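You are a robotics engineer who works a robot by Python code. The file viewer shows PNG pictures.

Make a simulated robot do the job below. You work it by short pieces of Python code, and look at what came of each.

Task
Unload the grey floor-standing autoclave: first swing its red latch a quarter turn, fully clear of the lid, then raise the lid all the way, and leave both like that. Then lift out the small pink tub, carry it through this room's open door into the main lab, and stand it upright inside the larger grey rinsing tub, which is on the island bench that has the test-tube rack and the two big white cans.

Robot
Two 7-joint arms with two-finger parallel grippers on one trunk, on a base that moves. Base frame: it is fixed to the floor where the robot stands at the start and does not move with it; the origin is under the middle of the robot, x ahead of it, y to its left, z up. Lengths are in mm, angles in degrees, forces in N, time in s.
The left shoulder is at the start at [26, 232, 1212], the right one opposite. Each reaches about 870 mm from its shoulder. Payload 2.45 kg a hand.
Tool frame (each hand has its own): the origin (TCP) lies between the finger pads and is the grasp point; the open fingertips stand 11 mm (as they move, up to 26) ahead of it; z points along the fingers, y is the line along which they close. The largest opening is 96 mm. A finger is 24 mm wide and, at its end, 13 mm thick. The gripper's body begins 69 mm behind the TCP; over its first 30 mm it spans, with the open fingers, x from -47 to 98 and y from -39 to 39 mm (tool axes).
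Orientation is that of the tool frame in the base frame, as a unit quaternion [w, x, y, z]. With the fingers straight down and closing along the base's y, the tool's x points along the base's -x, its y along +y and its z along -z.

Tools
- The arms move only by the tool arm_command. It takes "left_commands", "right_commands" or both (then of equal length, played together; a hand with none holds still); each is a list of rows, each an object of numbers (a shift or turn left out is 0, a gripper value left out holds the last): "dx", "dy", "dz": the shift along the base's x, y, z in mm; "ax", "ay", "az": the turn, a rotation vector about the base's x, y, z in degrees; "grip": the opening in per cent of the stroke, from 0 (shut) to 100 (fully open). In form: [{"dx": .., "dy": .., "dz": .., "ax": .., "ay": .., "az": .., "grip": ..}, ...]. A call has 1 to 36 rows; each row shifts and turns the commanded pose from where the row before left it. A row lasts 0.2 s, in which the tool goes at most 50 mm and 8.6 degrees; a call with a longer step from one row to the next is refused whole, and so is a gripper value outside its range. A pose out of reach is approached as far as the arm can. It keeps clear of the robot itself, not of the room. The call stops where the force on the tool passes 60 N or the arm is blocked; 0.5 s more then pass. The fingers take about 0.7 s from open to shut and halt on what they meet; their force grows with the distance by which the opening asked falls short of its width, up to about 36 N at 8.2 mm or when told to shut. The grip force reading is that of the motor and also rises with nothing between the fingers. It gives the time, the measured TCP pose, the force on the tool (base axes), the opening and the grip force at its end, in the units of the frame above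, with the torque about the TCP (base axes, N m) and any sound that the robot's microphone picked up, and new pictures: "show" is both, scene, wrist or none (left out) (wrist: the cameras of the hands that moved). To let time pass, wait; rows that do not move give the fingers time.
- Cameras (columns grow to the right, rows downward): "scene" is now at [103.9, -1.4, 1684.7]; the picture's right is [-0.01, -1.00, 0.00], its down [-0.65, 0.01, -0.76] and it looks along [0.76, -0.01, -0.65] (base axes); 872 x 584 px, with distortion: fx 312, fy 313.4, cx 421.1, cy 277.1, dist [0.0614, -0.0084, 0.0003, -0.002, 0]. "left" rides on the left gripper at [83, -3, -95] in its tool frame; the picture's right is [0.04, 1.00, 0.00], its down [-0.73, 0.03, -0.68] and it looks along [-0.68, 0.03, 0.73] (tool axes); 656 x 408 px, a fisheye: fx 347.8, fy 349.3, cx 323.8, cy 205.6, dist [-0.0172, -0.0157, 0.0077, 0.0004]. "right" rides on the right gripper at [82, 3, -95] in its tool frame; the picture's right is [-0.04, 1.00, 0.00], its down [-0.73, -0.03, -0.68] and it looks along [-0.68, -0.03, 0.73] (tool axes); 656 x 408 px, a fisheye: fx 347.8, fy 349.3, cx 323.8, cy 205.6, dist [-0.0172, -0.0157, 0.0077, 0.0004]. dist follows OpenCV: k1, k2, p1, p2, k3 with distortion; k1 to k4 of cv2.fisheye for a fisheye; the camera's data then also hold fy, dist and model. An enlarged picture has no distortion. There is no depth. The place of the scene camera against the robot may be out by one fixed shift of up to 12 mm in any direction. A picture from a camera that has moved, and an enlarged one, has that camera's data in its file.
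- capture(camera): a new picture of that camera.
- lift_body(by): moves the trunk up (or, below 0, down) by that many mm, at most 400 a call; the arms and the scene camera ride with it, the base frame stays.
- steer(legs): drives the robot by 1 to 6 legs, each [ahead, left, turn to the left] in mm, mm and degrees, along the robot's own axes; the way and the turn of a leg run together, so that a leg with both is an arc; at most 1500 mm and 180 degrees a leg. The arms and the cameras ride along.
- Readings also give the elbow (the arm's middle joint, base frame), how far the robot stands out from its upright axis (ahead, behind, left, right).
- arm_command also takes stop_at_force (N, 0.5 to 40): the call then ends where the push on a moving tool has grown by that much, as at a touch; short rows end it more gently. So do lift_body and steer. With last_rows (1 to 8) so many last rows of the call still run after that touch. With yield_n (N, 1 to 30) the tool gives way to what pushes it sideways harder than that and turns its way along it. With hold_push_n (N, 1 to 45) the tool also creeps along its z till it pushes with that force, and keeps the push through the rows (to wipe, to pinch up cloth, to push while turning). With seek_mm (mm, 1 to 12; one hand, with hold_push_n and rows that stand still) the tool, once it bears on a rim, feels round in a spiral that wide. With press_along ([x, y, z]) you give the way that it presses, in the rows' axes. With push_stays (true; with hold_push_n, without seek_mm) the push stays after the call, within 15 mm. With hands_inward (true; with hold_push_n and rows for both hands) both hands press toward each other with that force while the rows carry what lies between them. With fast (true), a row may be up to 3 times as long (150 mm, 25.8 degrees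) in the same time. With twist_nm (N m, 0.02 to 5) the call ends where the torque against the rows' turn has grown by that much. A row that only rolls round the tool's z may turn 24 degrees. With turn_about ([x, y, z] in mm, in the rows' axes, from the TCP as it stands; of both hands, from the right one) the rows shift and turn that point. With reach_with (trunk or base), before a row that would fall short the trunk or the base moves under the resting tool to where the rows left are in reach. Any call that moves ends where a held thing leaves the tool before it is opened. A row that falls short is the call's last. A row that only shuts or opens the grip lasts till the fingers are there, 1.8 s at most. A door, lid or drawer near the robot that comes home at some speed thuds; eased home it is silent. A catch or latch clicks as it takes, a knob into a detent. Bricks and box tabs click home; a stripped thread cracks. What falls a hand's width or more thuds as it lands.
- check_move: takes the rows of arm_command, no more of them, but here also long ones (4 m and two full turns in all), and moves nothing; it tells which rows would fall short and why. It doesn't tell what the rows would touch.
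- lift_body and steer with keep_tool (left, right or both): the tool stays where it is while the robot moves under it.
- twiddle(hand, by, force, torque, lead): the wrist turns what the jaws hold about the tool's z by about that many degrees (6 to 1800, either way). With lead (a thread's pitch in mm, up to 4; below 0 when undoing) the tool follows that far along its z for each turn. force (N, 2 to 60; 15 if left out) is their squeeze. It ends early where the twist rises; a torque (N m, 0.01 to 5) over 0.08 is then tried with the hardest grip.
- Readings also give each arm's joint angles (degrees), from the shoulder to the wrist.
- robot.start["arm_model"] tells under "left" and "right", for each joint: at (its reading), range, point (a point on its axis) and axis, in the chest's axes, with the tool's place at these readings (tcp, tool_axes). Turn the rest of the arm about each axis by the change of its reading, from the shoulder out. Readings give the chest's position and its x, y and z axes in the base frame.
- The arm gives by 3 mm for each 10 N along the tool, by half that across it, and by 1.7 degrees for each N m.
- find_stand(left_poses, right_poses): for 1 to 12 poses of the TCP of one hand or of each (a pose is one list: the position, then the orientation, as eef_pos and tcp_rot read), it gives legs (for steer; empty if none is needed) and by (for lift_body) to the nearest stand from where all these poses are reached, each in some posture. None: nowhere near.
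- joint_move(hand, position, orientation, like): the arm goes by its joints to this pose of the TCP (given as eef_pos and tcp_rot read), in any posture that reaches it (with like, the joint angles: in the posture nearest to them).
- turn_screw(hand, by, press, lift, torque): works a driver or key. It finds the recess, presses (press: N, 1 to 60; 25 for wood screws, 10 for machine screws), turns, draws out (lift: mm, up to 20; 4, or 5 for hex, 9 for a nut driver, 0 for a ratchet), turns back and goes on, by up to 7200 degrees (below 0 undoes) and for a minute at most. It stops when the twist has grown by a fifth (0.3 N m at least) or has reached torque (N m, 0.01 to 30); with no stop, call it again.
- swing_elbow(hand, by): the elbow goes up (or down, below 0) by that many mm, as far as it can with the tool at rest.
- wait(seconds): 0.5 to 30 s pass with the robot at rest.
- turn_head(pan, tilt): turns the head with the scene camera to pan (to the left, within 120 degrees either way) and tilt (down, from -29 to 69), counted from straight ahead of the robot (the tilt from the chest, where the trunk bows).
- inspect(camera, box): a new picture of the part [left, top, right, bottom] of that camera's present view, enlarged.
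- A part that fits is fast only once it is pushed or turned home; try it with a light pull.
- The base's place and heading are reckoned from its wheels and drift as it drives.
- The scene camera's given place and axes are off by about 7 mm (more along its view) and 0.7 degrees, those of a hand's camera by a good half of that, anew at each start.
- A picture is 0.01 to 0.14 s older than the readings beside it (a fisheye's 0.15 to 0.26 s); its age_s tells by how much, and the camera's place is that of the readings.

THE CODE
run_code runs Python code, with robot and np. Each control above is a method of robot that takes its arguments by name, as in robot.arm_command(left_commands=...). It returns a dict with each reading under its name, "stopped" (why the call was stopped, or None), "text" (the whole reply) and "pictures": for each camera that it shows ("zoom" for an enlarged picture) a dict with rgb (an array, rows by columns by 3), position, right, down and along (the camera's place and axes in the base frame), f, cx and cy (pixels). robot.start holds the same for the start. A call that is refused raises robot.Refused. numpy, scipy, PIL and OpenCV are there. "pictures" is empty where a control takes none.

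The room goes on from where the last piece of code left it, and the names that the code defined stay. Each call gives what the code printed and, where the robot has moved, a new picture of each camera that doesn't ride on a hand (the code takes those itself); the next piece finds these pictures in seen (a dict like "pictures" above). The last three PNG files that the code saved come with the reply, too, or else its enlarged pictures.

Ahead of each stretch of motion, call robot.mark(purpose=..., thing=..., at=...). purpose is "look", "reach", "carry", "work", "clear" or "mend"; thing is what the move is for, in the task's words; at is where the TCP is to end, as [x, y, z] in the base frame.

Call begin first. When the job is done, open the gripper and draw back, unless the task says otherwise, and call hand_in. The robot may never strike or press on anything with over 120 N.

Request:
begin()

```text
The code runs in /workdir/runs/start0.
clock: 0.0
left_eef_pos: [435.7, 126.0, 1379.7]
left_tcp_rot: [-0.001, 0.0, 1.0, 0.0]
left_force: [0.1, 0.2, -0.5]
left_moment: [0.0, 0.03, 0.0]
left_width: 96.2
left_grip_force: 0.1
left_joint angles: [135.9, 24.7, -92.1, 74.4, 126.6, -115.1, 57.4]
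left_elbow: [259.4, 346.5, 1439.0]
right_eef_pos: [500.6, -316.2, 1422.3]
right_tcp_rot: [0.0, 0.0, 1.0, 0.0]
right_force: [0.1, 0.0, -0.5]
right_moment: [-0.02, -0.01, -0.05]
right_width: 96.0
right_grip_force: 0.0
right_joint angles: [144.8, -9.9, 123.8, 43.4, -140.6, -114.9, -28.9]
right_elbow: [243.2, -198.4, 1479.9]
trunk travel left (down, up): [-379.0, 187.0]
robot x, y, heading: [-3.9, -1.4, 0.1]
stands out: [554.0, 313.0, 419.0, 385.0]
chest position: [9.4, -0.4, 1210.7]
chest axes: [[0.9995, 0.0, -0.0304], [0.0, 1.0, 0.0], [0.0304, 0.0, 0.9995]]
head pan, tilt: [-0.8, 40.0]
at 0 s; pictures: scene
```

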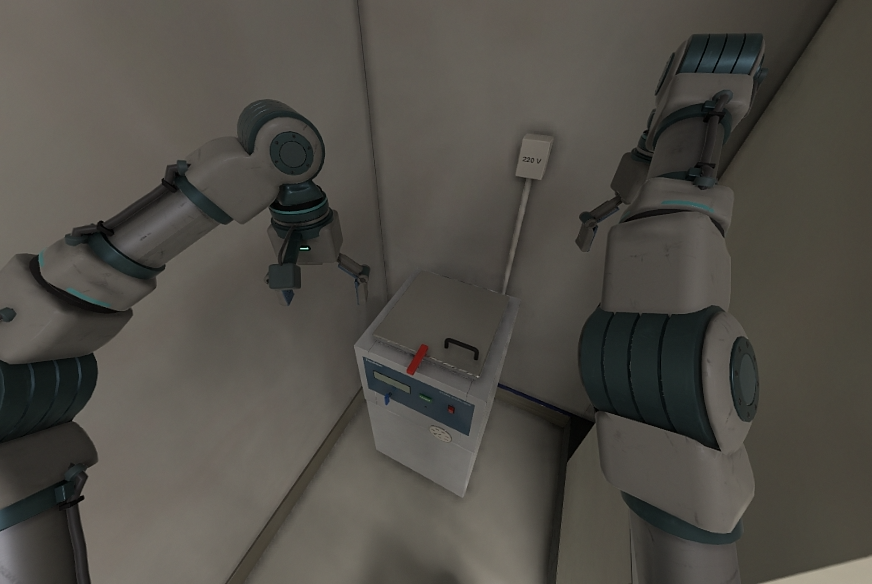

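```python
import json
from PIL import Image
print({k:(v if k not in('pictures','text') else None) for k,v in robot.start.items()})
def save(p,name,scale=1):
    im=Image.fromarray(p['rgb'])
    if scale!=1: im=im.resize((int(im.width*scale),int(im.height*scale)),Image.LANCZOS)
    im.save(name)
z=robot.inspect(camera='scene',box=[340,255,540,455])
print(z['text'])
z0=z['pictures']['zoom']; print({k:v for k,v in z0.items() if k!='rgb'}, z0['rgb'].shape)
save(z0,'z0.png')
l0=robot.capture(camera='left')['pictures']['left']; r0=robot.capture(camera='right')['pictures']['right']
save(l0,'l0.png');save(r0,'r0.png')
print({k:v for k,v in l0.items() if k!='rgb'})
s0=robot.start['pictures']['scene'];print({k:v for k,v in s0.items() if k!='rgb'})
```

```text
{'stopped': None, 'text': None, 'clock': 0.0, 'left_eef_pos': [435.7, 126.0, 1379.7], 'left_tcp_rot': [-0.001, 0.0, 1.0, 0.0], 'left_force': [0.1, 0.2, -0.5], 'left_moment': [0.0, 0.03, 0.0], 'left_width': 96.2, 'left_grip_force': 0.1, 'left_joint angles': [135.9, 24.7, -92.1, 74.4, 126.6, -115.1, 57.4], 'left_elbow': [259.4, 346.5, 1439.0], 'right_eef_pos': [500.6, -316.2, 1422.3], 'right_tcp_rot': [0.0, 0.0, 1.0, 0.0], 'right_force': [0.1, 0.0, -0.5], 'right_moment': [-0.02, -0.01, -0.05], 'right_width': 96.0, 'right_grip_force': 0.0, 'right_joint angles': [144.8, -9.9, 123.8, 43.4, -140.6, -114.9, -28.9], 'right_elbow': [243.2, -198.4, 1479.9], 'trunk travel left (down, up)': [-379.0, 187.0], 'robot x, y, heading': [-3.9, -1.4, 0.1], 'stands out': [554.0, 313.0, 419.0, 385.0], 'chest position': [9.4, -0.4, 1210.7], 'chest axes': [[0.9995, 0.0, -0.0304], [0.0, 1.0, 0.0], [0.0304, 0.0, 0.9995]], 'head pan, tilt': [-0.8, 40.0], 'pictures': None, 'arm_model': {'left': {'at': [135.89, 24.73, -92.11, 74.45, 126.55, -115.15, 57.39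], 'range': [[-66.0, 170.0], [-23.0, 147.0], [-147.0, 147.0], [2.0, 144.0], [-164.0, 164.0], [-115.0, 115.0], [-172.0, 172.0]], 'point': [[15.2, 161.4, 1.2], [15.2, 232.4, 1.2], [80.0, 275.4, 68.6], [240.9, 348.3, 234.2], [304.8, 290.7, 295.9], [406.8, 126.5, 390.9], [408.7, 126.5, 336.0]], 'axis': [[0.0, -1.0, 0.0], [-0.7207, 0.0, 0.6932], [-0.6296, -0.4184, -0.6546], [0.7095, 0.0335, -0.7039], [-0.4737, 0.7623, -0.4412], [-0.8417, -0.5392, -0.028], [-0.0334, 0.0002, 0.9994]], 'slides': [False, False, False, False, False, False, False], 'tcp': [413.7, 126.5, 184.4], 'tool_axes': [[-0.9994, -0.0004, -0.0334], [-0.0004, 1.0, -0.0002], [0.0334, -0.0002, -0.9994]]}, 'right': {'at': [144.83, -9.87, 123.76, 43.38, -140.64, -114.94, -28.91], 'range': [[-66.0, 170.0], [-23.0, 147.0], [-147.0, 147.0], [2.0, 144.0], [-164.0, 164.0], [-115.0, 115.0], [-172.0, 172.0]], 'point': [[15.2, -161.4, 1.2], [15.2, -232.4, 1.2], [73.3, -214.8, 84.3], [225.2, -198.5, 272.2], [304.1, -221.3, 339.0], [472.0, -315.6, 435.6], [473.8, -315.6, 380.6]], 'axis': [[0.0, -1.0, 0.0], [0.8197, 0.0, -0.5728], [0.5643, 0.1713, 0.8076], [0.6269, 0.5476, -0.5542], [0.7791, -0.438, 0.4485], [-0.4829, -0.8755, -0.0162], [0.0339, -0.0003, -0.9994]], 'slides': [False, False, False, False, False, False, False], 'tcp': [479.0, -315.7, 229.1], 'tool_axes': [[-0.9994, -0.0002, -0.0339], [-0.0002, 1.0, -0.0003], [0.0339, -0.0003, -0.9994]]}}}
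2.98 times; it has an f, cx and cy of its own
{'position': array([ 1.0390e+02, -1.4000e+00,  1.6847e+03]), 'right': array([-1.370e-02, -9.999e-01,  1.000e-04]), 'down': array([-0.6456,  0.0088, -0.7636]), 'along': array([ 0.7635, -0.0105, -0.6457]), 'f': 929.6, 'cx': 380.0, 'cy': 65.5, 'age_s': 0.119} (583, 872, 3)
{'position': array([ 352.7,  123.7, 1475.3]), 'right': array([-0.0413,  0.9992,  0.    ]), 'down': array([0.7351, 0.0303, 0.6773]), 'along': array([ 0.6768,  0.0281, -0.7357]), 'f': 347.8, 'cx': 323.8, 'cy': 205.6, 'fy': 349.3, 'dist': array([-0.0172, -0.0157,  0.0077,  0.0004]), 'model': 'fisheye', 'age_s': 0.24}
{'position': array([ 1.0390e+02, -1.4000e+00,  1.6847e+03]), 'right': array([-1.370e-02, -9.999e-01,  1.000e-04]), 'down': array([-0.6456,  0.0088, -0.7636]), 'along': array([ 0.7635, -0.0105, -0.6457]), 'f': 312.0, 'cx': 421.1, 'cy': 277.1, 'fy': 313.4, 'dist': array([ 0.0614, -0.0084,  0.0003, -0.002 ,  0.    ]), 'model': 'radial', 'age_s': 0.119}
at 0 s; pictures: z0.png, l0.png, r0.png
```

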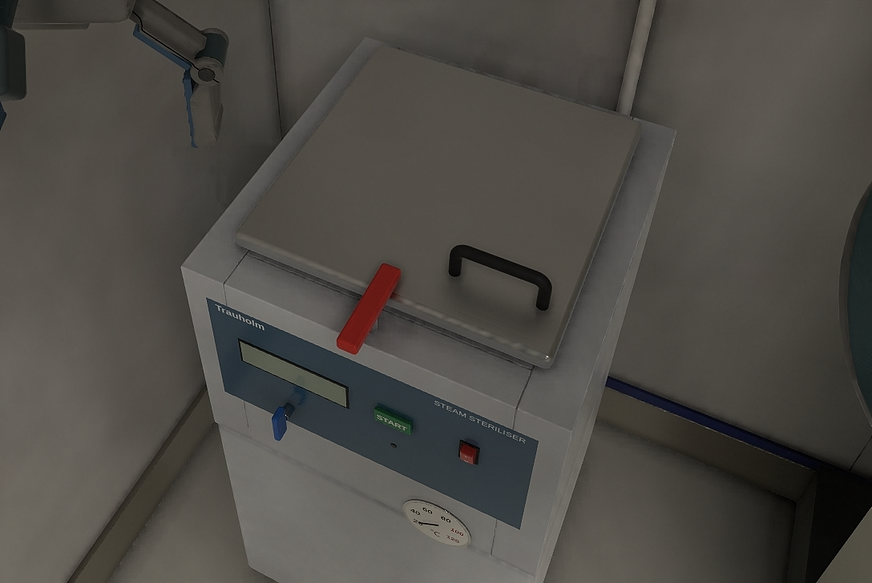

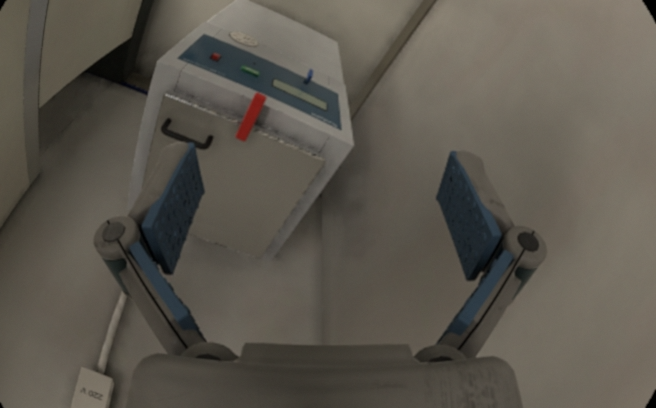

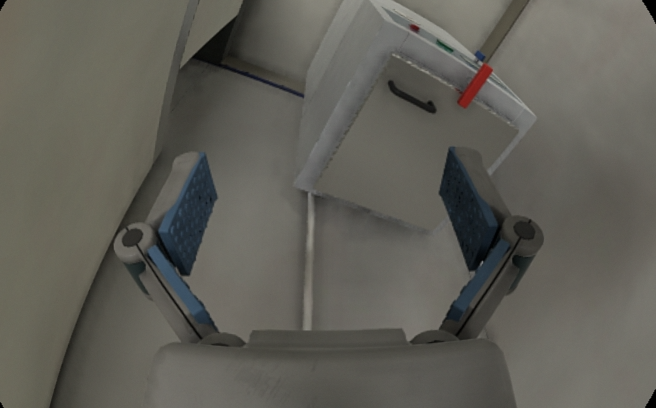

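```python
import cv2
from scipy.spatial.transform import Rotation as Rot
np.set_printoptions(suppress=True,precision=3,linewidth=150)
def ray(p,u,v):
    f=p['f']; fy=p.get('fy',f)
    K=np.array([[f,0,p['cx']],[0,fy,p['cy']],[0,0,1.]])
    pt=np.array([[[u,v]]],float)
    m=p.get('model')
    if m=='fisheye': x,y=cv2.fisheye.undistortPoints(pt,K,np.array(p['dist'],float))[0,0]
    elif m=='radial': x,y=cv2.undistortPointsIter(pt,K,np.array(p['dist'],float),None,None,(3,100,1e-9))[0,0]
    else: x,y=(u-p['cx'])/f,(v-p['cy'])/fy
    d=x*np.array(p['right'])+y*np.array(p['down'])+np.array(p['along'])
    return np.array(p['position'],float),d/np.linalg.norm(d)
def proj(p,X):
    X=np.atleast_2d(np.array(X,float))-p['position']
    C=np.stack([X@p['right'],X@p['down'],X@p['along']],1)
    f=p['f']; fy=p.get('fy',f)
    K=np.array([[f,0,p['cx']],[0,fy,p['cy']],[0,0,1.]])
    m=p.get('model')
    if m=='fisheye': o=cv2.fisheye.projectPoints(C[None],np.zeros(3),np.zeros(3),K,np.array(p['dist'],float))[0]
    else: o=cv2.projectPoints(C,np.zeros(3),np.zeros(3),K,np.array(p['dist'],float) if m=='radial' else None)[0]
    return o.reshape(-1,2)
def tri(*obs):
    A=np.zeros((3,3));b=np.zeros(3);rs=[ray(*o) for o in obs]
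    for o,d in rs:
        M=np.eye(3)-np.outer(d,d);A+=M;b+=M@o
    X=np.linalg.solve(A,b)
    return X,[round(float(np.linalg.norm(np.cross(X-o,d))),1) for o,d in rs]
def onz(p,u,v,z):
    o,d=ray(p,u,v);return o+d*(z-o[2])/d[2]
def zoom(cam,box,name=None):
    p=robot.inspect(camera=cam,box=box)['pictures']['zoom']
    if name: save(p,name)
    return p
zl=zoom('left',[130,20,370,200],'zl.png')
zr=zoom('right',[340,0,560,160],'zr.png')
zs=zoom('scene',[350,315,500,415],'zs.png')
print(zl['rgb'].shape,zr['rgb'].shape)
```

```text
(656, 656, 3) (656, 656, 3)
at 0 s; pictures: zl.png, zr.png, zs.png
```

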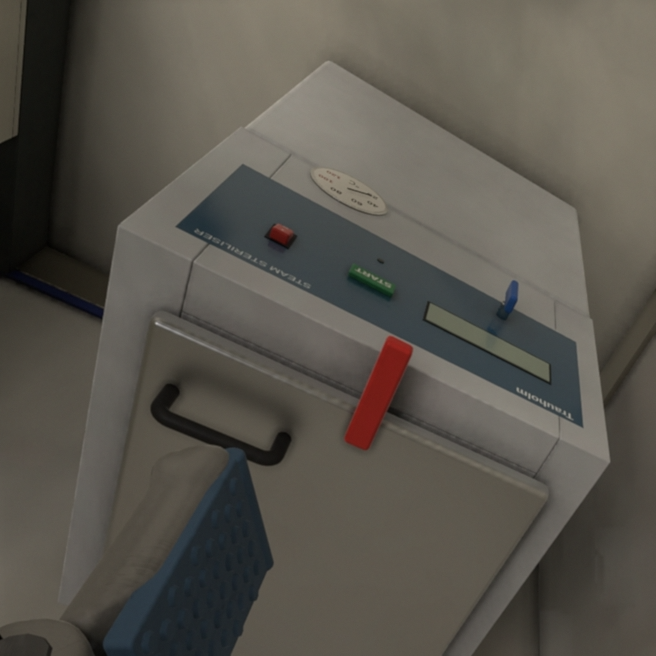

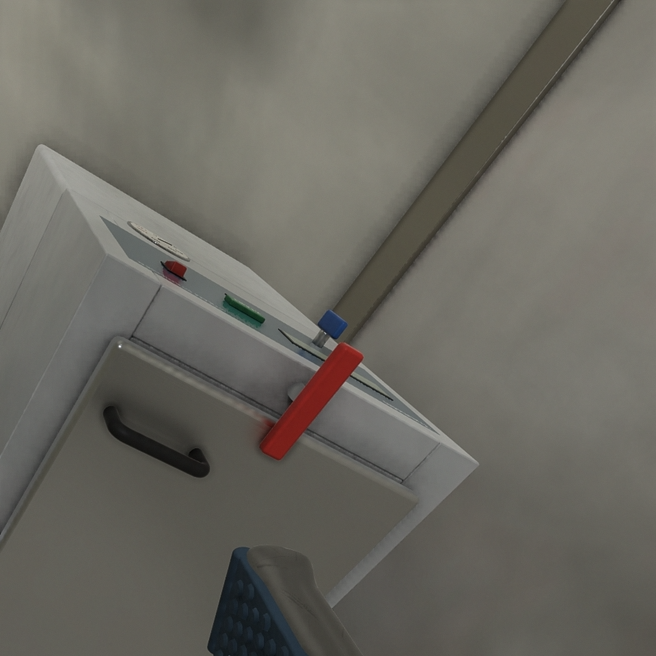

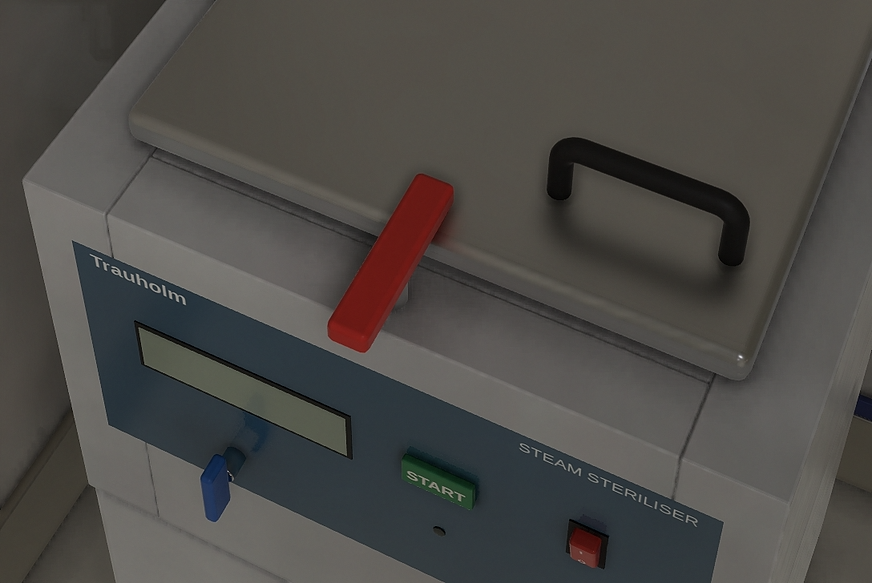

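```python
F={
'bodyFL':[(zs,23,181),(zl,609,461),(zr,479,463)],
'bodyFR':[(z0,571,430),(zl,119,227),(zr,108,253)],
'latchfar':[(zs,435,180),(zl,357,444),(zr,271,454)],
'latchnear':[(zs,347,330),(zl,400,348),(zr,352,350)],
'lidFR':[(zs,742,360),(zl,158,320),(zr,118,346)],
'lidFL':[(zs,132,112),(zl,548,492),(zr,417,500)],
'bodyBR':[(z0,675,130),(r0,294,184)],
'bodyBL':[(z0,365,37),(l0,273,259)],
'hfootL':[(zs,559,192),(zl,283,439),(zr,196,454)],
'hfootR':[(zs,731,258),(zl,172,390),(zr,111,412)],
'hcornL':[(zs,565,150),(zl,274,457),(zr,203,470)],
'hcornR':[(zs,736,212),(zl,159,411),(zr,112,425)],
'seamL':[(zs,108,214),(zl,559,437),(zr,439,443)],
'seamR':[(zs,681,457),(zl,193,263),(zr,161,287)],
'botFR':[(s0,463,497),(zl,330,61),(zr,41,144)],
'botFL':[(s0,377,449),(zl,577,208)],
}
P={}
for k,o in F.items():
    P[k],e=tri(*o);print(k,P[k].round(1),e)
print(onz(s0,463,497,0),onz(s0,377,449,0))
for uv in [(362,398),(240,583),(497,400),(565,430),(570,460),(556,583)]: print(uv,onz(s0,*uv,0))
```

```text
bodyFL [770.5 212.3 827.2] [5.2, 5.9, 7.2]
bodyFR [ 559.8 -196.2  842.6] [6.0, 5.3, 5.1]
latchfar [731.3 -26.8 873.3] [5.2, 5.1, 5.2]
latchnear [637.5  20.4 872.2] [4.9, 5.0, 4.6]
lidFR [ 629.9 -182.7  854.9] [5.6, 5.5, 6.3]
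lidFL [799.9 150.8 847.8] [3.1, 7.3, 7.0]
bodyBR [ 992.8 -409.9  813.2] [1.7, 1.7]
bodyBL [1168.9    5.8  834.3] [3.6, 3.6]
hfootL [733.1 -96.3 862.8] [7.1, 5.1, 5.6]
hfootR [ 687.2 -184.6  863.8] [6.4, 4.8, 5.6]
hcornL [734.  -97.2 895.3] [5.2, 4.8, 5.4]
hcornR [ 690.5 -186.1  894.2] [6.2, 4.4, 2.9]
seamL [745.2 160.2 828.5] [4.9, 6.3, 7.8]
seamR [ 587.2 -147.4  837.9] [6.3, 5.6, 6.6]
botFR [ 559.4 -194.3   48.9] [5.7, 6.6, 10.3]
botFL [744.3 200.   67.6] [1.3, 1.3]
[ 567.257 -197.892    0.   ] [770.267 209.571   0.   ]
(362, 398) [1038.912  321.755    0.   ]
(240, 583) [326.104 676.3     0.   ]
(497, 400) [1016.359 -444.996    0.   ]
(565, 430) [ 854.183 -765.302    0.   ]
(570, 460) [ 714.779 -735.949    0.   ]
(556, 583) [ 302.736 -517.843    0.   ]
at 0 s; pictures: none, as the robot has not moved
```

```python
def gam(p,name,g=0.7,scale=1):
    a=(255*(p['rgb']/255.)**g).astype(np.uint8)
    im=Image.fromarray(a)
    if scale!=1: im=im.resize((int(im.width*scale),int(im.height*scale)),Image.LANCZOS)
    im.save(name)
za=zoom('scene',[395,330,490,390]);gam(za,'za.png')
zb=zoom('right',[445,55,505,115]);gam(zb,'zb.png')
zc=zoom('scene',[405,255,530,320]);gam(zc,'zc.png')
```

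```text
at 0 s; pictures: za.png, zb.png, zc.png
```

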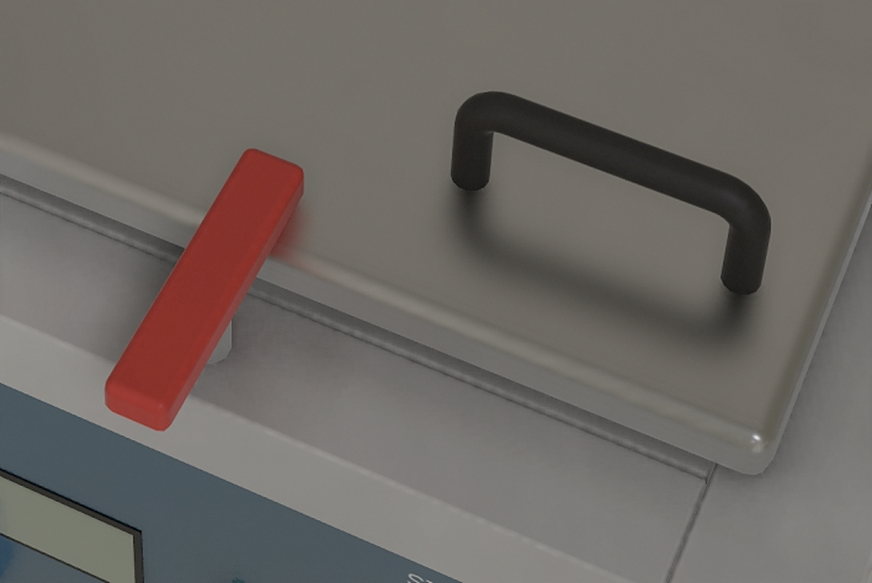

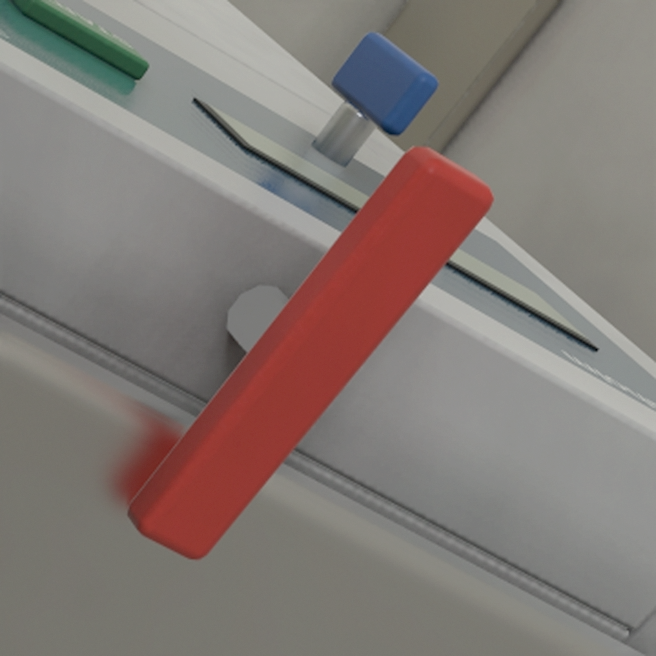

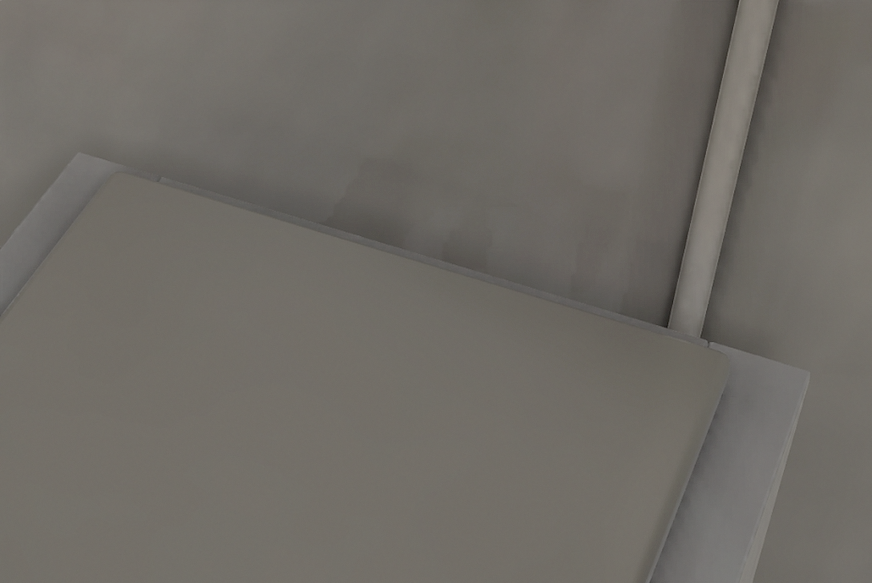

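```python
from scipy.optimize import least_squares
CAL={'s':np.zeros(6),'l':np.zeros(6),'r':np.zeros(6)}
def cor(p,c,base=None):
    # c: offset in the (un-zoomed) camera frame: xyz mm, rotvec deg
    b=base if base is not None else p
    B=np.stack([b['right'],b['down'],b['along']],1)
    dR=Rot.from_rotvec(B@np.radians(c[3:])).as_matrix()
    q=dict(p);q['position']=np.array(p['position'])+B@c[:3]
    for k in('right','down','along'): q[k]=dR@np.array(p[k])
    return q
print(zl['along'],l0['along'],zs['along'])
cams={id(p):(c,b) for p,c,b in [(s0,'s',s0),(z0,'s',s0),(zs,'s',s0),(za,'s',s0),(zc,'s',s0),(l0,'l',l0),(zl,'l',l0),(r0,'r',r0),(zr,'r',r0),(zb,'r',r0)]}
F['bodyBR']=[(zc,809,373),(r0,294,184)]
F['bodyBL']=[(zc,79,153),(l0,273,259)]
F['latchfar']=[(za,275,159),(zl,357,444),(zb,173,541)]
F['latchnear']=[(za,135,394),(zl,400,348),(zb,463,179)]
F['postfoot']=[(za,211,347),(zb,259,317)]
F.pop('botFR');F.pop('botFL')
free=[k for k in F if not k.startswith('body')]
for k in free:P[k]=tri(*F[k])[0]
def unpack(x):
    cal={'s':x[0:6],'l':x[6:12],'r':x[12:18]}
    ox,oy,yaw,W,D,H=x[18:24]
    a=np.array([np.cos(np.radians(yaw)),np.sin(np.radians(yaw)),0]);l=np.array([-a[1],a[0],0]);o=np.array([ox,oy,H])
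    Q={'bodyFL':o+l*W/2,'bodyFR':o-l*W/2,'bodyBL':o+l*W/2+a*D,'bodyBR':o-l*W/2+a*D}
    for i,k in enumerate(free):Q[k]=x[24+3*i:27+3*i]
    return cal,Q,o,a,l
def res(x):
    cal,Q,o,a,l=unpack(x);r=[]
    for k,obs in F.items():
        for p,u,v in obs:
            c,b=cams[id(p)]
            sig=max(1.5,p['f']/312*0.5)
            r+=list((proj(cor(p,cal[c],b),Q[k])[0]-[u,v])/sig)
    r+=list(cal['s']/[7,7,9,.45,.45,.45])+list(cal['l']/[2.5,2.5,3,.25,.25,.25])+list(cal['r']/[2.5,2.5,3,.25,.25,.25])
    r+=[Q['seamL'][2]-o[2],Q['seamR'][2]-o[2],Q['postfoot'][2]-o[2],Q['lidFL'][2]-Q['lidFR'][2],Q['latchfar'][2]-Q['latchnear'][2]]
    return np.array(r)
x0=np.r_[np.zeros(18),665,8,-27,460,460,835,np.concatenate([P[k] for k in free])]
S=least_squares(res,x0);cal,Q,o,a,l=unpack(S.x)
print(S.cost,cal,S.x[18:24])
for k in Q: print(k,Q[k].round(1),np.array([(Q[k]-o)@a,(Q[k]-o)@l,Q[k][2]-o[2]]).round(1))
zc_=cor(zc,cal['s'],s0)
for uv in[(120,172),(729,357)]:
    X=onz(zc_,*uv,Q['lidFR'][2]+2);print(X,(X-o)@a,(X-o)@l)
```

```text
[ 0.677  0.028 -0.736] [ 0.677  0.028 -0.736] [ 0.763 -0.011 -0.646]
22.755155408414925 {'s': array([ 6.368, -3.309,  0.907,  0.087, -0.07 ,  0.078]), 'l': array([ 0.728,  0.378,  2.434, -0.356,  0.014,  0.439]), 'r': array([-0.036, -0.771, -2.419,  0.156,  0.192, -0.366])} [662.443   5.238 -26.66  452.421 458.592 840.699]
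bodyFL [763.9 207.4 840.7] [  0.  226.2   0. ]
bodyFR [ 560.9 -196.9  840.7] [  -0.  -226.2    0. ]
bodyBL [1173.8    1.6  840.7] [458.6 226.2   0. ]
bodyBR [ 970.8 -402.7  840.7] [ 458.6 -226.2    0. ]
latchfar [728.1 -27.1 881. ] [73.2  0.6 40.3]
latchnear [634.9  20.1 881. ] [-31.2   0.9  40.3]
lidFR [ 629.8 -182.7  857.5] [  55.1 -182.6   16.8]
lidFL [794.5 148.1 857.5] [ 53.9 186.9  16.8]
hfootL [731.2 -96.3 868.2] [107.  -59.9  27.5]
hfootR [ 686.8 -184.4  866.9] [ 106.8 -158.6   26.2]
hcornL [732.  -97.2 900.3] [108.1 -60.4  59.6]
hcornR [ 689.8 -185.9  897.2] [ 110.2 -158.5   56.5]
seamL [739.7 156.8 840.5] [  1.  170.1  -0.2]
seamR [ 587.4 -147.5  840.6] [   1.5 -170.2   -0.1]
postfoot [682.1  -3.5 840.7] [21.5  1.1  0. ]
[1131.915  -24.923  859.457] 433.0948820757653 183.6925294419682
[ 965.949 -354.561  859.457] 432.677854484541 -185.36865741425876
at 0 s; pictures: none, as the robot has not moved
```

```python
CAL=cal;AO,AA,AL=o.copy(),a.copy(),l.copy()
def loc(X): X=np.array(X,float);return np.array([(X-AO)@AA,(X-AO)@AL,X[2]])
def W(a_,l_,z_): return np.array([*(AO+AA*a_+AL*l_)[:2],z_])
zd=zoom('scene',[485,120,590,190]);gam(zd,'za.png')
ze=zoom('left',[55,340,130,408]);gam(ze,'zb.png')
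zf=zoom('scene',[470,360,620,480]);gam(zf,'zc.png')
```

```text
at 0 s; pictures: za.png, zb.png, zc.png
```

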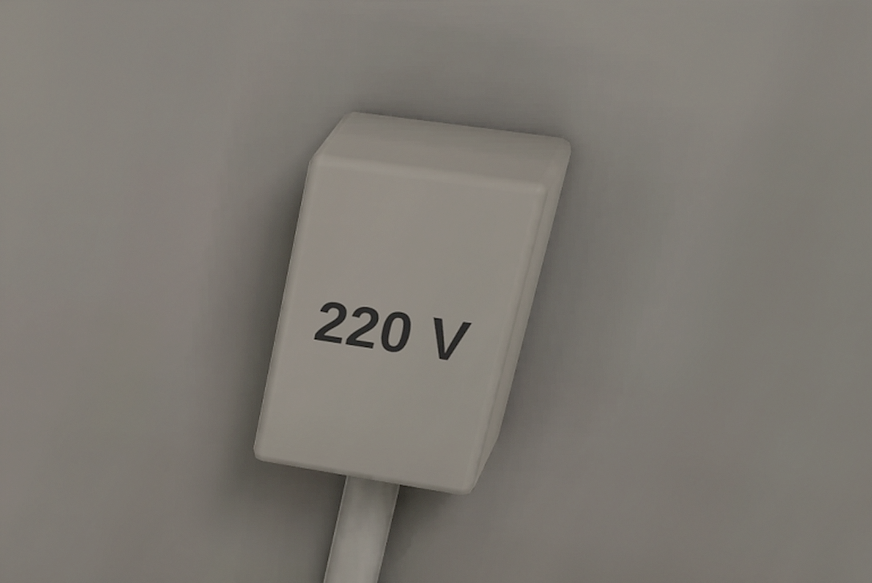

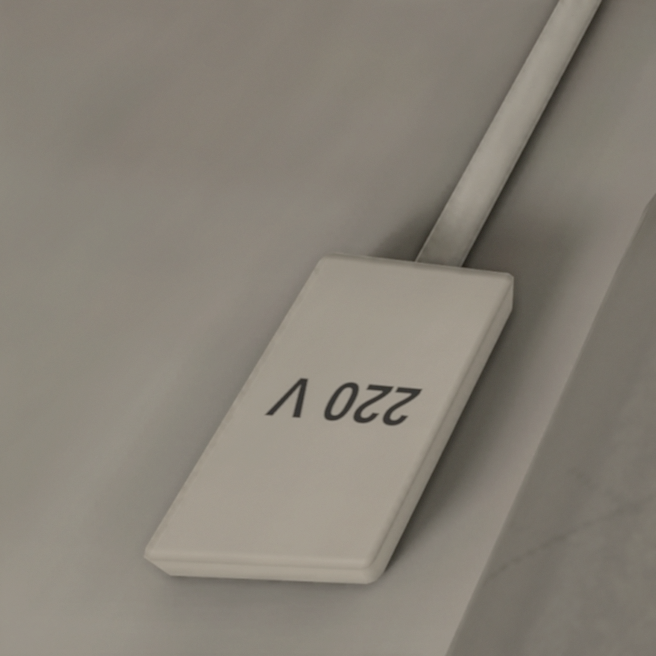

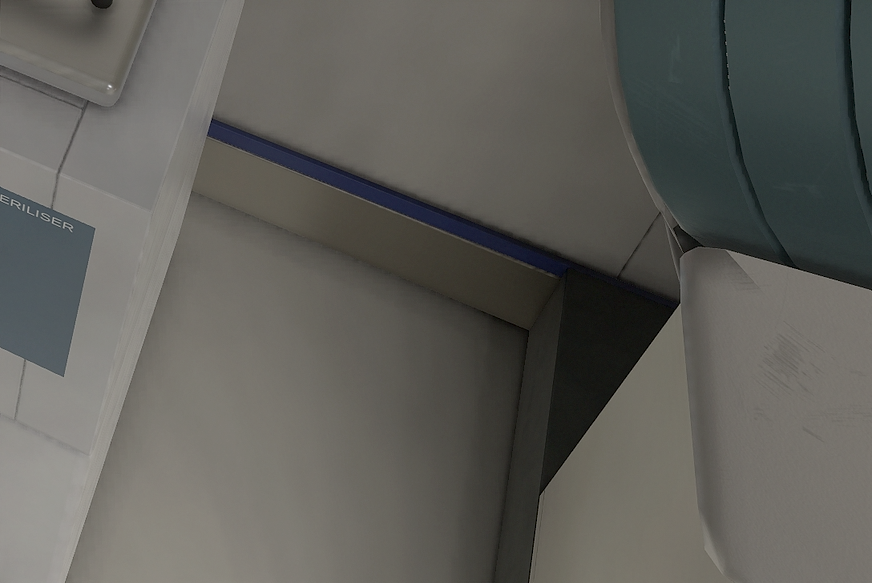

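```python
zd_=cor(zd,CAL['s'],s0);ze_=cor(ze,CAL['l'],l0);zf_=cor(zf,CAL['s'],s0);s0_=cor(s0,CAL['s']);l0_=cor(l0,CAL['l']);r0_=cor(r0,CAL['r'])
for n,u,v in [('TL',(313,160),(370,564)),('TR',(545,188),(147,553)),('BL',(255,457),(511,276)),('BR',(472,492),(323,257)),('Vtip',(447,359),(302,379)),('backTR',(571,141),(167,574)),('backTL',(350,112),(378,582))]:
    X,e=tri((zd_,*u),(ze_,*v));print(n,loc(X),e)
for uv in[(192,192),(528,331),(494,582)]: print(loc(onz(zf_,*uv,0)))
for uv in[(365,401),(240,583)]: print('leftwall',loc(onz(s0_,*uv,0)))
X,e=tri((zf_,540,495),(l0_,133,36));print('cab',loc(X),e)
print('robot',loc([0,0,0]),loc([500,-316,1422]),loc([435,126,1380]))
```

```text
TL [ 471.446 -111.178 1407.204] [0.8, 0.8]
TR [ 474.245 -186.526 1407.07 ] [0.4, 0.4]
BL [ 471.212 -111.628 1303.724] [0.3, 0.3]
BR [ 474.3   -187.544 1303.837] [0.8, 0.8]
Vtip [ 471.477 -168.951 1348.945] [0.7, 0.7]
backTR [ 527.716 -186.481 1408.302] [1.1, 1.1]
backTL [ 530.82  -111.088 1407.735] [1.2, 1.2]
[ 531.409 -227.402    0.   ]
[ 532.692 -596.352    0.   ]
[ 267.507 -597.851    0.   ]
leftwall [194.743 427.386  -0.   ]
leftwall [-595.635  449.682    0.   ]
cab [ 304.602 -601.541  118.485] [2.3, 2.3]
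robot [-589.667 -301.912    0.   ] [  -1.037 -359.973 1422.   ] [-257.447    5.872 1380.   ]
at 0 s; pictures: none, as the robot has not moved
```

```python
AM=robot.start['arm_model']
def fk(h,q):
    m=AM[h];R=np.eye(3);t=np.zeros(3);pts=[]
    for i in range(7):
        p=np.array(m['point'][i]);ax=np.array(m['axis'][i]);ax=ax/np.linalg.norm(ax)
        pts.append(R@p+t)
        Ri=Rot.from_rotvec(ax*np.radians(q[i]-m['at'][i])).as_matrix()
        t=R@(p-Ri@p)+t;R=R@Ri
    return R@np.array(m['tcp'])+t,R@np.array(m['tool_axes']).T,np.array(pts)
def q2R(q): return Rot.from_quat([q[1],q[2],q[3],q[0]]).as_matrix()
def R2q(R): x,y,z,w=Rot.from_matrix(R).as_quat();return [w,x,y,z]
def Rzx(z,x):
    z=np.array(z,float);z/=np.linalg.norm(z);x=np.array(x,float);x=x-z*(x@z);x/=np.linalg.norm(x);return np.stack([x,np.cross(z,x),z],1)
def Rz(d): return Rot.from_euler('z',d,degrees=True).as_matrix()
def ik(h,p,R,q0,cp,cR):
    pc=cR.T@(np.array(p)-cp);Rc=cR.T@R;rg=np.array(AM[h]['range']);q0=np.clip(q0,rg[:,0]+.5,rg[:,1]-.5)
    def f(q):
        t,Rq,_=fk(h,q);return np.r_[t-pc,200*Rot.from_matrix(Rq@Rc.T).as_rotvec(),0.02*(q-q0)]
    s=least_squares(f,q0,bounds=(rg[:,0],rg[:,1]));t,Rq,pts=fk(h,s.x)
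    return s.x,np.linalg.norm(s.fun[:6]),pts@cR.T+cp
st=robot.start
cp0=np.array(st['chest position']);cR0=np.array(st['chest axes']).T
for h in('left','right'):
    t,R,pts=fk(h,st[h+'_joint angles']);print(cR0@t+cp0,st[h+'_eef_pos'],np.linalg.norm(pts[3]-pts[1]),np.linalg.norm(pts[5]-pts[3]),np.linalg.norm(t-pts[5]))
UP=np.array([0,0,1.])
def pitchdir(th,yaw=0): d=Rz(yaw)@AA;return d*np.cos(np.radians(th))-UP*np.sin(np.radians(th))
HG=np.array([432.,850.])
def lidpt(a_,z_,phi):
    c,s=np.cos(np.radians(phi)),np.sin(np.radians(phi));da,dz=a_-HG[0],z_-HG[1]
    return HG[0]+da*c+dz*s,HG[1]-da*s+dz*c
for sa,sl,dz in[(-390,-85,0),(-390,-85,-100)]:
    cR=Rz(-26.66)@cR0;cp=W(sa+13,sl,1210.7+dz)
    print('stand',sa,sl,dz)
    q=np.array(st['left_joint angles'])
    for n,p,R in [('pre',W(21,0,1100),Rzx(-UP,-AA)),('latch',W(21,0,892),Rzx(-UP,-AA)),('ccw',W(21,0,892),Rzx(-UP,-AL)),('cw',W(21,0,892),Rzx(-UP,AL)),('push0',W(170,40,1080),Rzx(pitchdir(0),UP)),('push1',W(430,40,1190),Rzx(pitchdir(0),UP)),('tub',W(200,50,720),Rzx(-UP,-AA))]:
        q,e,pts=ik('left',p,R,q,cp,cR);print(n,q.round(0),round(e,1),loc(pts[3]).round(0))
    for xs in(1,-1):
      q=np.array(st['right_joint angles'])
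      for phi,th in[(0,30),(25,48),(50,65)]:
        a_,z_=lidpt(108,900,phi)
        q,e,pts=ik('right',W(a_,-110,z_),Rzx(pitchdir(th),xs*AL),q,cp,cR);print('R',xs,phi,q.round(0),round(e,1),loc(pts[3]).round(0))
```

```text
[ 428.507  125.696 1382.643] [435.7, 126.0, 1379.7] 344.4739470913348 318.23409627587216 206.61524628897746
[ 495.491 -315.686 1424.749] [500.6, -316.2, 1422.3] 344.51445588809594 318.31150370048226 206.61863420537992
stand -390 -85 0
pre [ 115.   32. -102.  112.  109.  -84.   77.] 0.0 [ -78.  302. 1330.]
latch [  96.   28. -114.  111.   85.  -68.   83.] 0.0 [ -46.  286. 1221.]
ccw [ 112.   18. -135.  111.   98.  -48.  172.] 0.1 [ -42.  232. 1307.]
cw [ 108.   21. -130.  111.   94.  -53.   -7.] 0.0 [ -41.  249. 1287.]
push0 [ 118.   17. -147.  123.    1.  -93.  -36.] 0.0 [ -51.  229. 1335.]
push1 [ 114.    8. -143.   63.   11.  -41.  -45.] 0.0 [ -35.  175. 1317.]
tub [ 68.  11. -99.  42.  83. -64.  34.] 0.0 [ -50.  185. 1069.]
R 1 0 [ 95. -23. 147. 102. -30. -91. -43.] 197.3 [ -38. -199. 1206.]
R 1 25 [120. -23. 147.  76. -94. -65.  33.] 186.0 [ -67. -199. 1344.]
R 1 50 [ 104.  -22.  119.    2. -123.  -88.  110.] 53.1 [ -37. -216. 1267.]
R -1 0 [  77.  -23.  144.    2. -164.  -66.  -58.] 239.9 [ -55. -200. 1108.]
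R -1 25 [  95.  -23.  147.    2. -155.  -87.  -65.] 169.8 [ -38. -199. 1207.]
R -1 50 [ 104.  -21.  147.    2. -151.  -88.  -69.] 53.2 [ -38. -208. 1257.]
stand -390 -85 -100
pre [124.  30. -97. 104. 120. -93.  73.] 0.0 [ -97.  294. 1277.]
latch [ 106.   30. -109.  114.   97.  -74.   81.] 0.0 [ -59.  297. 1181.]
ccw [ 111.   29. -114.  114.  100.  -70.  170.] 0.0 [ -61.  290. 1202.]
cw [ 105.   31. -108.  114.   96.  -75.   -9.] 0.0 [ -59.  298. 1175.]
push0 [ 135.   17. -146.  128.   12.  -83.  -37.] 0.0 [-104.  234. 1323.]
push1 [ 123.    6. -146.   61.   24.  -33.  -53.] 0.0 [ -57.  167. 1271.]
tub [  87.   16. -120.   61.  102.  -61.   43.] 0.0 [ -27.  219. 1073.]
R 1 0 [115. -23. 147. 117. -44. -92. -39.] 207.3 [ -56. -199. 1218.]
R 1 25 [ 107.  -23.  147.    2. -151.  -96.  113.] 159.6 [ -44. -199. 1171.]
R 1 50 [ 113.  -20.  147.    2. -148.  -93.  109.] 34.7 [ -48. -213. 1210.]
R -1 0 [  91.  -23.  147.    2. -158.  -82.  -63.] 249.9 [ -40. -199. 1084.]
R -1 25 [ 107.  -23.  147.    2. -151.  -96.  -67.] 159.6 [ -44. -199. 1171.]
R -1 50 [ 113.  -20.  147.    2. -148.  -93.  -71.] 34.8 [ -48. -213. 1210.]
at 0 s; pictures: none, as the robot has not moved
```

```python
rng=np.random.default_rng(0)
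def margin(h,q): rg=np.array(AM[h]['range']);return np.minimum(q-rg[:,0],rg[:,1]-q).min()
def multi(h,p,R,cp,cR,n=14):
    rg=np.array(AM[h]['range']);out=[]
    for i in range(n):
        q0=rg.mean(1)+(rng.random(7)-.5)*(rg[:,1]-rg[:,0])*.7
        q,e,pts=ik(h,p,R,q0,cp,cR)
        if e<1: out.append((margin(h,q),q,pts))
    return sorted(out,key=lambda t:-t[0])
sa,sl,dz=-390,-85,0
cR=Rz(-26.66)@cR0;cp=W(sa+13,sl,1210.7+dz)
for xs in(1,-1):
    for phi,th in[(0,30),(50,65)]:
        a_,z_=lidpt(108,900,phi)
        print(xs,phi,a_,z_)
        for m,q,pts in multi('right',W(a_,-110,z_),Rzx(pitchdir(th),xs*AL),cp,cR)[:5]: print('  ',round(m),q.round(0),loc(pts[3]).round(0))
```

```text
1 0 108.0 900.0
   24 [ 25.  14. -56. 113. -23. -81. 148.] [-213. -378.  907.]
   0 [  91.   12. -128.  113. -164.   86.   37.] [ -21. -365. 1188.]
   0 [ -4. -23. -21. 113. -36. -55. 101.] [-365. -173.  899.]
   0 [  91.   12. -128.  113. -164.   86.   37.] [ -21. -365. 1188.]
   0 [ 37.  21. -70. 113. 164.  86. -18.] [-159. -411.  949.]
1 50 262.03903661751013 1130.3377800548758
   34 [107.  11. -98.  67. -95.  77. -33.] [ -31. -352. 1301.]
   27 [ 99.  11. -84.  67.  74. -86. 145.] [ -23. -353. 1261.]
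   16 [  86.    6.  -59.   67. -129.   99.  -42.] [ -18. -330. 1192.]
   12 [  82.    4.  -51.   67. -137.  103.  -45.] [ -20. -316. 1172.]
   5 [  74.   -5.  -33.   67.   22. -110.  124.] [ -29. -272. 1135.]
-1 0 108.0 900.0
   28 [ 39.  21. -71. 113. -15. -87. -17.] [-154. -413.  954.]
   27 [ 43.  22. -76. 113. -13. -88. -12.] [-137. -420.  971.]
   26 [ 48.  23. -81. 113. -10. -89.  -8.] [-122. -424.  988.]
   25 [  75.   20. -111.  113.    6.  -90.   20.] [ -46. -409. 1109.]
   25 [  75.   20. -110.  113.    6.  -90.   19.] [ -47. -410. 1107.]
-1 50 262.03903661751013 1130.3377800548758
   34 [108.  11. -99.  67.  86. -77. -33.] [ -31. -352. 1302.]
   25 [  95.   10.  -77.   67. -113.   90.  144.] [ -20. -350. 1241.]
   24 [ 94.  10. -74.  67.  65. -91. -37.] [ -19. -348. 1234.]
   21 [ 122.    5. -126.   67.  -69.   61.  144.] [ -56. -323. 1371.]
   4 [  73.   -7.  -28.   67.   16. -111.  -59.] [ -32. -260. 1128.]
at 0 s; pictures: none, as the robot has not moved
```

```python
ST=dict(robot.start)
def upd(r,show=True):
    for k,v in r.items():
        if k not in('pictures','text'): ST[k]=v
    if show: print(r['text'])
    return r
def leg_to(x,y,hd,frm=None):
    x0,y0,h0=frm if frm is not None else ST['robot x, y, heading']
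    d=Rz(-h0)@np.array([x-x0,y-y0,0]);th=(hd-h0+180)%360-180
    k=1 if abs(th)<1e-3 else np.radians(th/2)/np.sin(np.radians(th/2))
    v=Rz(-th/2)@d*k
    return [float(v[0]),float(v[1]),float(th)]
def ride(X,to,frm=None):
    x0,y0,h0=frm if frm is not None else ST['robot x, y, heading']
    return (Rz(to[2]-h0)@(np.array(X)-[x0,y0,0])+[to[0],to[1],0]).tolist()
T=W(-390,-85,0);to=(T[0],T[1],-26.66);lg=leg_to(*to);print(lg)
robot.mark(purpose='reach',thing='red latch of the autoclave',at=ride(ST['left_eef_pos'],to))
r=upd(robot.steer(legs=[lg]))
```

```text
[250.18318416481202, 168.60804882367492, -26.75999999999999]
clock: 2.6
left_eef_pos: [729.9, 28.3, 1380.0]
left_tcp_rot: [0.0, 0.229, 0.973, 0.0]
left_force: [0.0, -0.1, -0.2]
left_moment: [0.01, 0.03, 0.0]
left_width: 96.2
left_grip_force: 0.0
left_joint angles: [135.9, 24.8, -92.1, 74.4, 126.6, -115.2, 57.4]
left_elbow: [667.7, 306.1, 1437.1]
right_eef_pos: [593.7, -398.1, 1423.3]
right_tcp_rot: [-0.001, 0.229, 0.973, 0.0]
right_force: [-0.5, 0.4, -0.9]
right_moment: [-0.02, -0.01, -0.01]
right_width: 96.0
right_grip_force: 0.1
right_joint angles: [144.8, -9.9, 123.8, 43.4, -140.7, -115.0, -28.9]
right_elbow: [416.1, -180.9, 1476.6]
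trunk travel left (down, up): [-379.0, 187.0]
robot x, y, heading: [287.8, 104.6, -26.7]
stands out: [554.0, 298.0, 419.0, 385.0]
chest position: [293.1, 103.8, 1210.7]
chest axes: [[0.8946, -0.4458, -0.0303], [0.446, 0.895, -0.0002], [0.0272, -0.0133, 0.9995]]
head pan, tilt: [-0.8, 40.0]
at 3 s; pictures: scene
```

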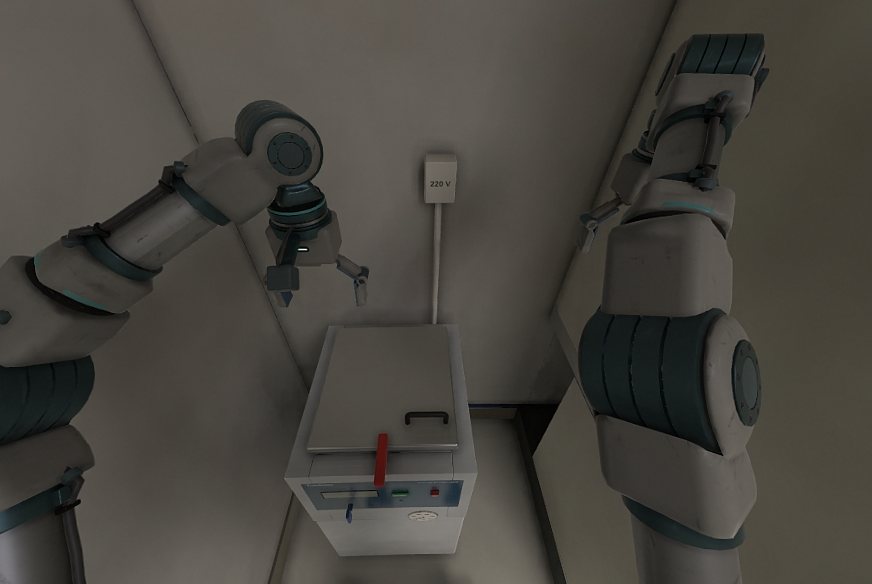

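```python
s1=robot.capture(camera='scene')['pictures']['scene']
z1=zoom('scene',[270,315,500,500]);gam(z1,'za.png')
z1b=zoom('scene',[345,400,480,495]);gam(z1b,'zb.png')
r1=robot.capture(camera='right')['pictures']['right'];gam(r1,'zc.png')
z1_=cor(z1,CAL['s'],s1);z1b_=cor(z1b,CAL['s'],s1)
for k in Q: print(k,proj(z1_,Q[k]).round(0),proj(z1b_,Q[k]).round(0))
```

```text
bodyFL [[127. 514.]] [[-346.  475.]]
bodyFR [[737. 506.]] [[858. 460.]]
bodyBL [[257.  40.]] [[ -90. -460.]]
bodyBR [[673.  36.]] [[ 733. -468.]]
latchfar [[435. 385.]] [[263. 220.]]
latchnear [[423. 539.]] [[239. 525.]]
lidFR [[672. 420.]] [[731. 289.]]
lidFL [[194. 427.]] [[-214.  303.]]
hfootL [[515. 348.]] [[419. 148.]]
hfootR [[637. 348.]] [[661. 147.]]
hcornL [[514. 328.]] [[419. 107.]]
hcornR [[639. 326.]] [[664. 103.]]
seamL [[203. 512.]] [[-195.  470.]]
seamR [[661. 505.]] [[709. 457.]]
postfoot [[433. 478.]] [[259. 405.]]
at 3 s; pictures: za.png, zb.png, zc.png
```

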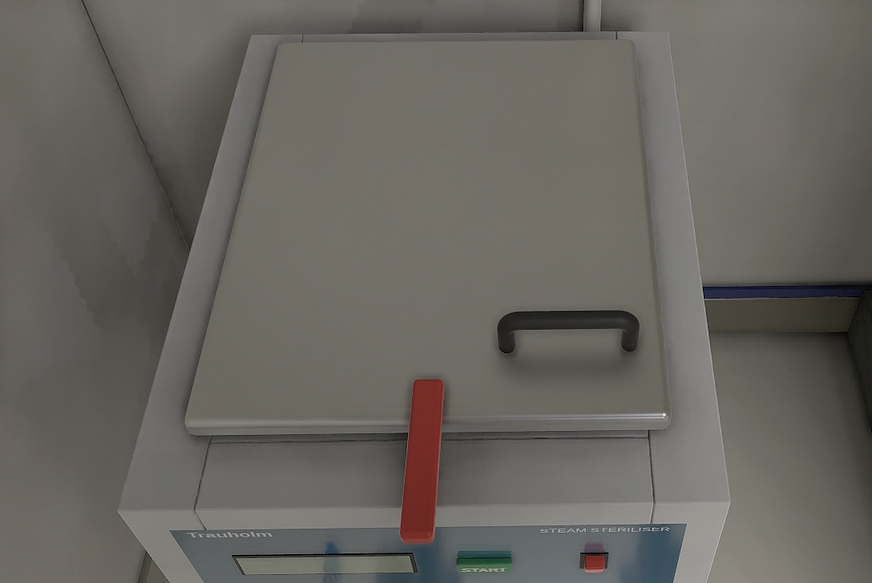

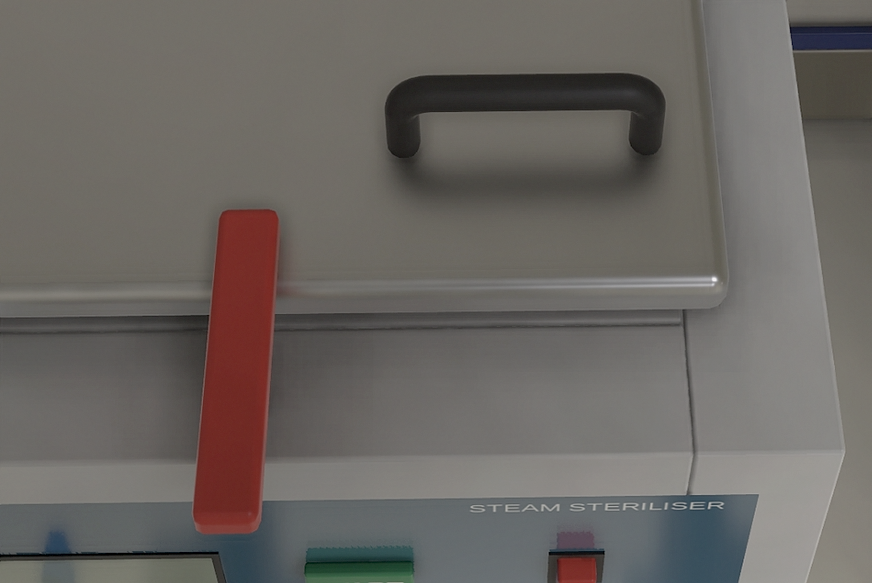

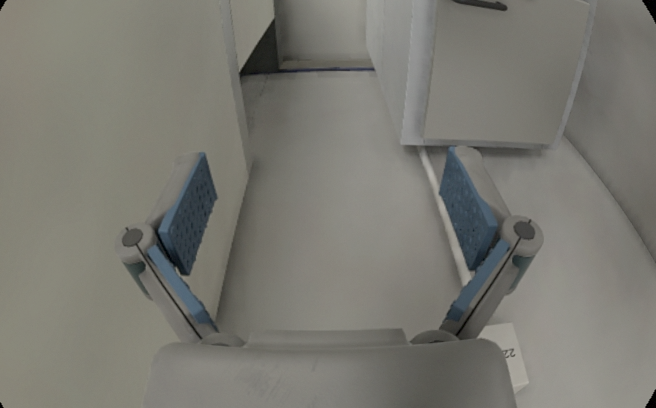

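```python
cs=[onz(z1_,*uv,840.7) for uv in[(118,511),(730,502),(249,34),(668,32)]]
print([loc(c).round(1) for c in cs])
print(loc(onz(z1b_,250,213,881)),loc(onz(z1b_,227,518,881)))
AO=(cs[0]+cs[1])/2
d=(cs[0]-cs[1])+(cs[2]-cs[3]);AL=d/np.linalg.norm(d);AA=np.array([AL[1],-AL[0],0]);print(AO,np.degrees(np.arctan2(AA[1],AA[0])))
print(loc(onz(z1b_,250,213,881)),loc(onz(z1b_,227,518,881)))
from scipy.spatial.transform import Slerp
def pose(h): return np.array(ST[h+'_eef_pos'],float),q2R(ST[h+'_tcp_rot'])
def rows_from(p0,R0,poses):
    rows=[]
    for t in poses:
        p,R=t[0],t[1];d=np.array(p)-p0;w=np.degrees(Rot.from_matrix(R@R0.T).as_rotvec())
        row=dict(dx=float(d[0]),dy=float(d[1]),dz=float(d[2]),ax=float(w[0]),ay=float(w[1]),az=float(w[2]))
        if len(t)>2 and t[2] is not None: row['grip']=float(t[2])
        rows.append(row);p0,R0=np.array(p),R
    return rows
def path(h,wps,grip=None,step=40,astep=7,n=None,start=None,smooth=0):
    p0,R0=start if start else pose(h)
    ps=[p0]+[np.array(w[0],float) for w in wps];Rs=[R0]+[w[1] for w in wps]
    seg=[max(np.linalg.norm(ps[i+1]-ps[i])/step,np.degrees(Rot.from_matrix(Rs[i+1]@Rs[i].T).magnitude())/astep,1e-3) for i in range(len(wps))]
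    T=np.r_[0,np.cumsum(seg)]
    if n is None: n=int(np.ceil(T[-1]))+2
    w=np.ones(n)
    if n>=5: w[0]=w[-1]=.35;w[1]=w[-2]=.75
    elif n>=3: w[0]=w[-1]=.5
    s=np.minimum(np.cumsum(w)/w.sum()*T[-1],T[-1])
    sl=Slerp(T,Rot.from_matrix(Rs));PP=np.stack([np.interp(s,T,[p[k] for p in ps]) for k in range(3)],1)
    for _ in range(smooth):
        E=np.vstack([p0,PP]);PP[:-1]=(E[:-2]+2*E[1:-1]+E[2:])/4
    g0=ST[h+'_width']/.96
    out=[(PP[i],sl(s[i]).as_matrix(),(grip if (grip is not None and i>=n//3) else None)) for i in range(n)]
    return rows_from(p0,R0,out)
def arm(h,rows,show=None,**kw):
    if show: kw['show']=show
    r=robot.arm_command(**{h+'_commands':rows},**kw);upd(r,False);rep(h,r);return r
def rep(h,r):
    print(h,'stopped:',r['stopped'],'| pos',r[h+'_eef_pos'],'loc',loc(r[h+'_eef_pos']).round(1),'rot',r[h+'_tcp_rot'],'F',r[h+'_force'],'M',r[h+'_moment'],'w',r[h+'_width'],r[h+'_grip_force'],'q',r[h+'_joint angles'],'elbow',r[h+'_elbow'])
    for ln in r['text'].split('\n'):
        if not ln.startswith(('left_','right_','clock','trunk tr','robot x','stands','chest','head')): print('  >',ln)
Rl=Rzx(-UP,-AA)
rows=path('left',[(W(21,0,975),Rl)],grip=55)
p0,R0=pose('left')
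print(robot.check_move(left_commands=rows_from(p0,R0,[(W(21,0,975),Rl),(W(21,0,892),Rl),(W(21,0,892),Rz(45)@Rl),(W(21,0,892),Rz(92)@Rl)]))['text'])
robot.mark(purpose='reach',thing='red latch',at=W(21,0,892).tolist())
r=arm('left',rows)
l2=robot.capture(camera='left')['pictures']['left'];gam(l2,'za.png',scale=1.5)
zl2=zoom('left',[230,0,430,170]);gam(zl2,'zb.png')
```

```text
[array([  1.9, 233.3, 840.7]), array([   2.9, -221.5,  840.7]), array([467.2, 236.2, 840.7]), array([ 464.6, -221. ,  840.7])]
[ 76.003   5.713 881.   ] [-29.163   5.373 881.   ]
[667.258   9.444 840.7  ] -26.765002094492463
[ 73.588  -0.071 881.   ] [-31.578  -0.605 881.   ]
every row is in reach
left stopped: None | pos [684.7, -1.2, 976.5] loc [ 20.4  -1.6 976.5] rot [-0.001, 0.228, 0.974, -0.001] F [-0.3, 0.8, 0.1] M [-0.05, -0.02, -0.01] w 52.6 0.0 q [112.1, 27.3, -118.4, 115.1, 99.5, -65.8, 81.3] elbow [739.9, 288.1, 1308.2]
  > left joints allow a turn about the tool's z of: [250.0, -100.0]
at 6 s; pictures: scene, za.png, zb.png
```

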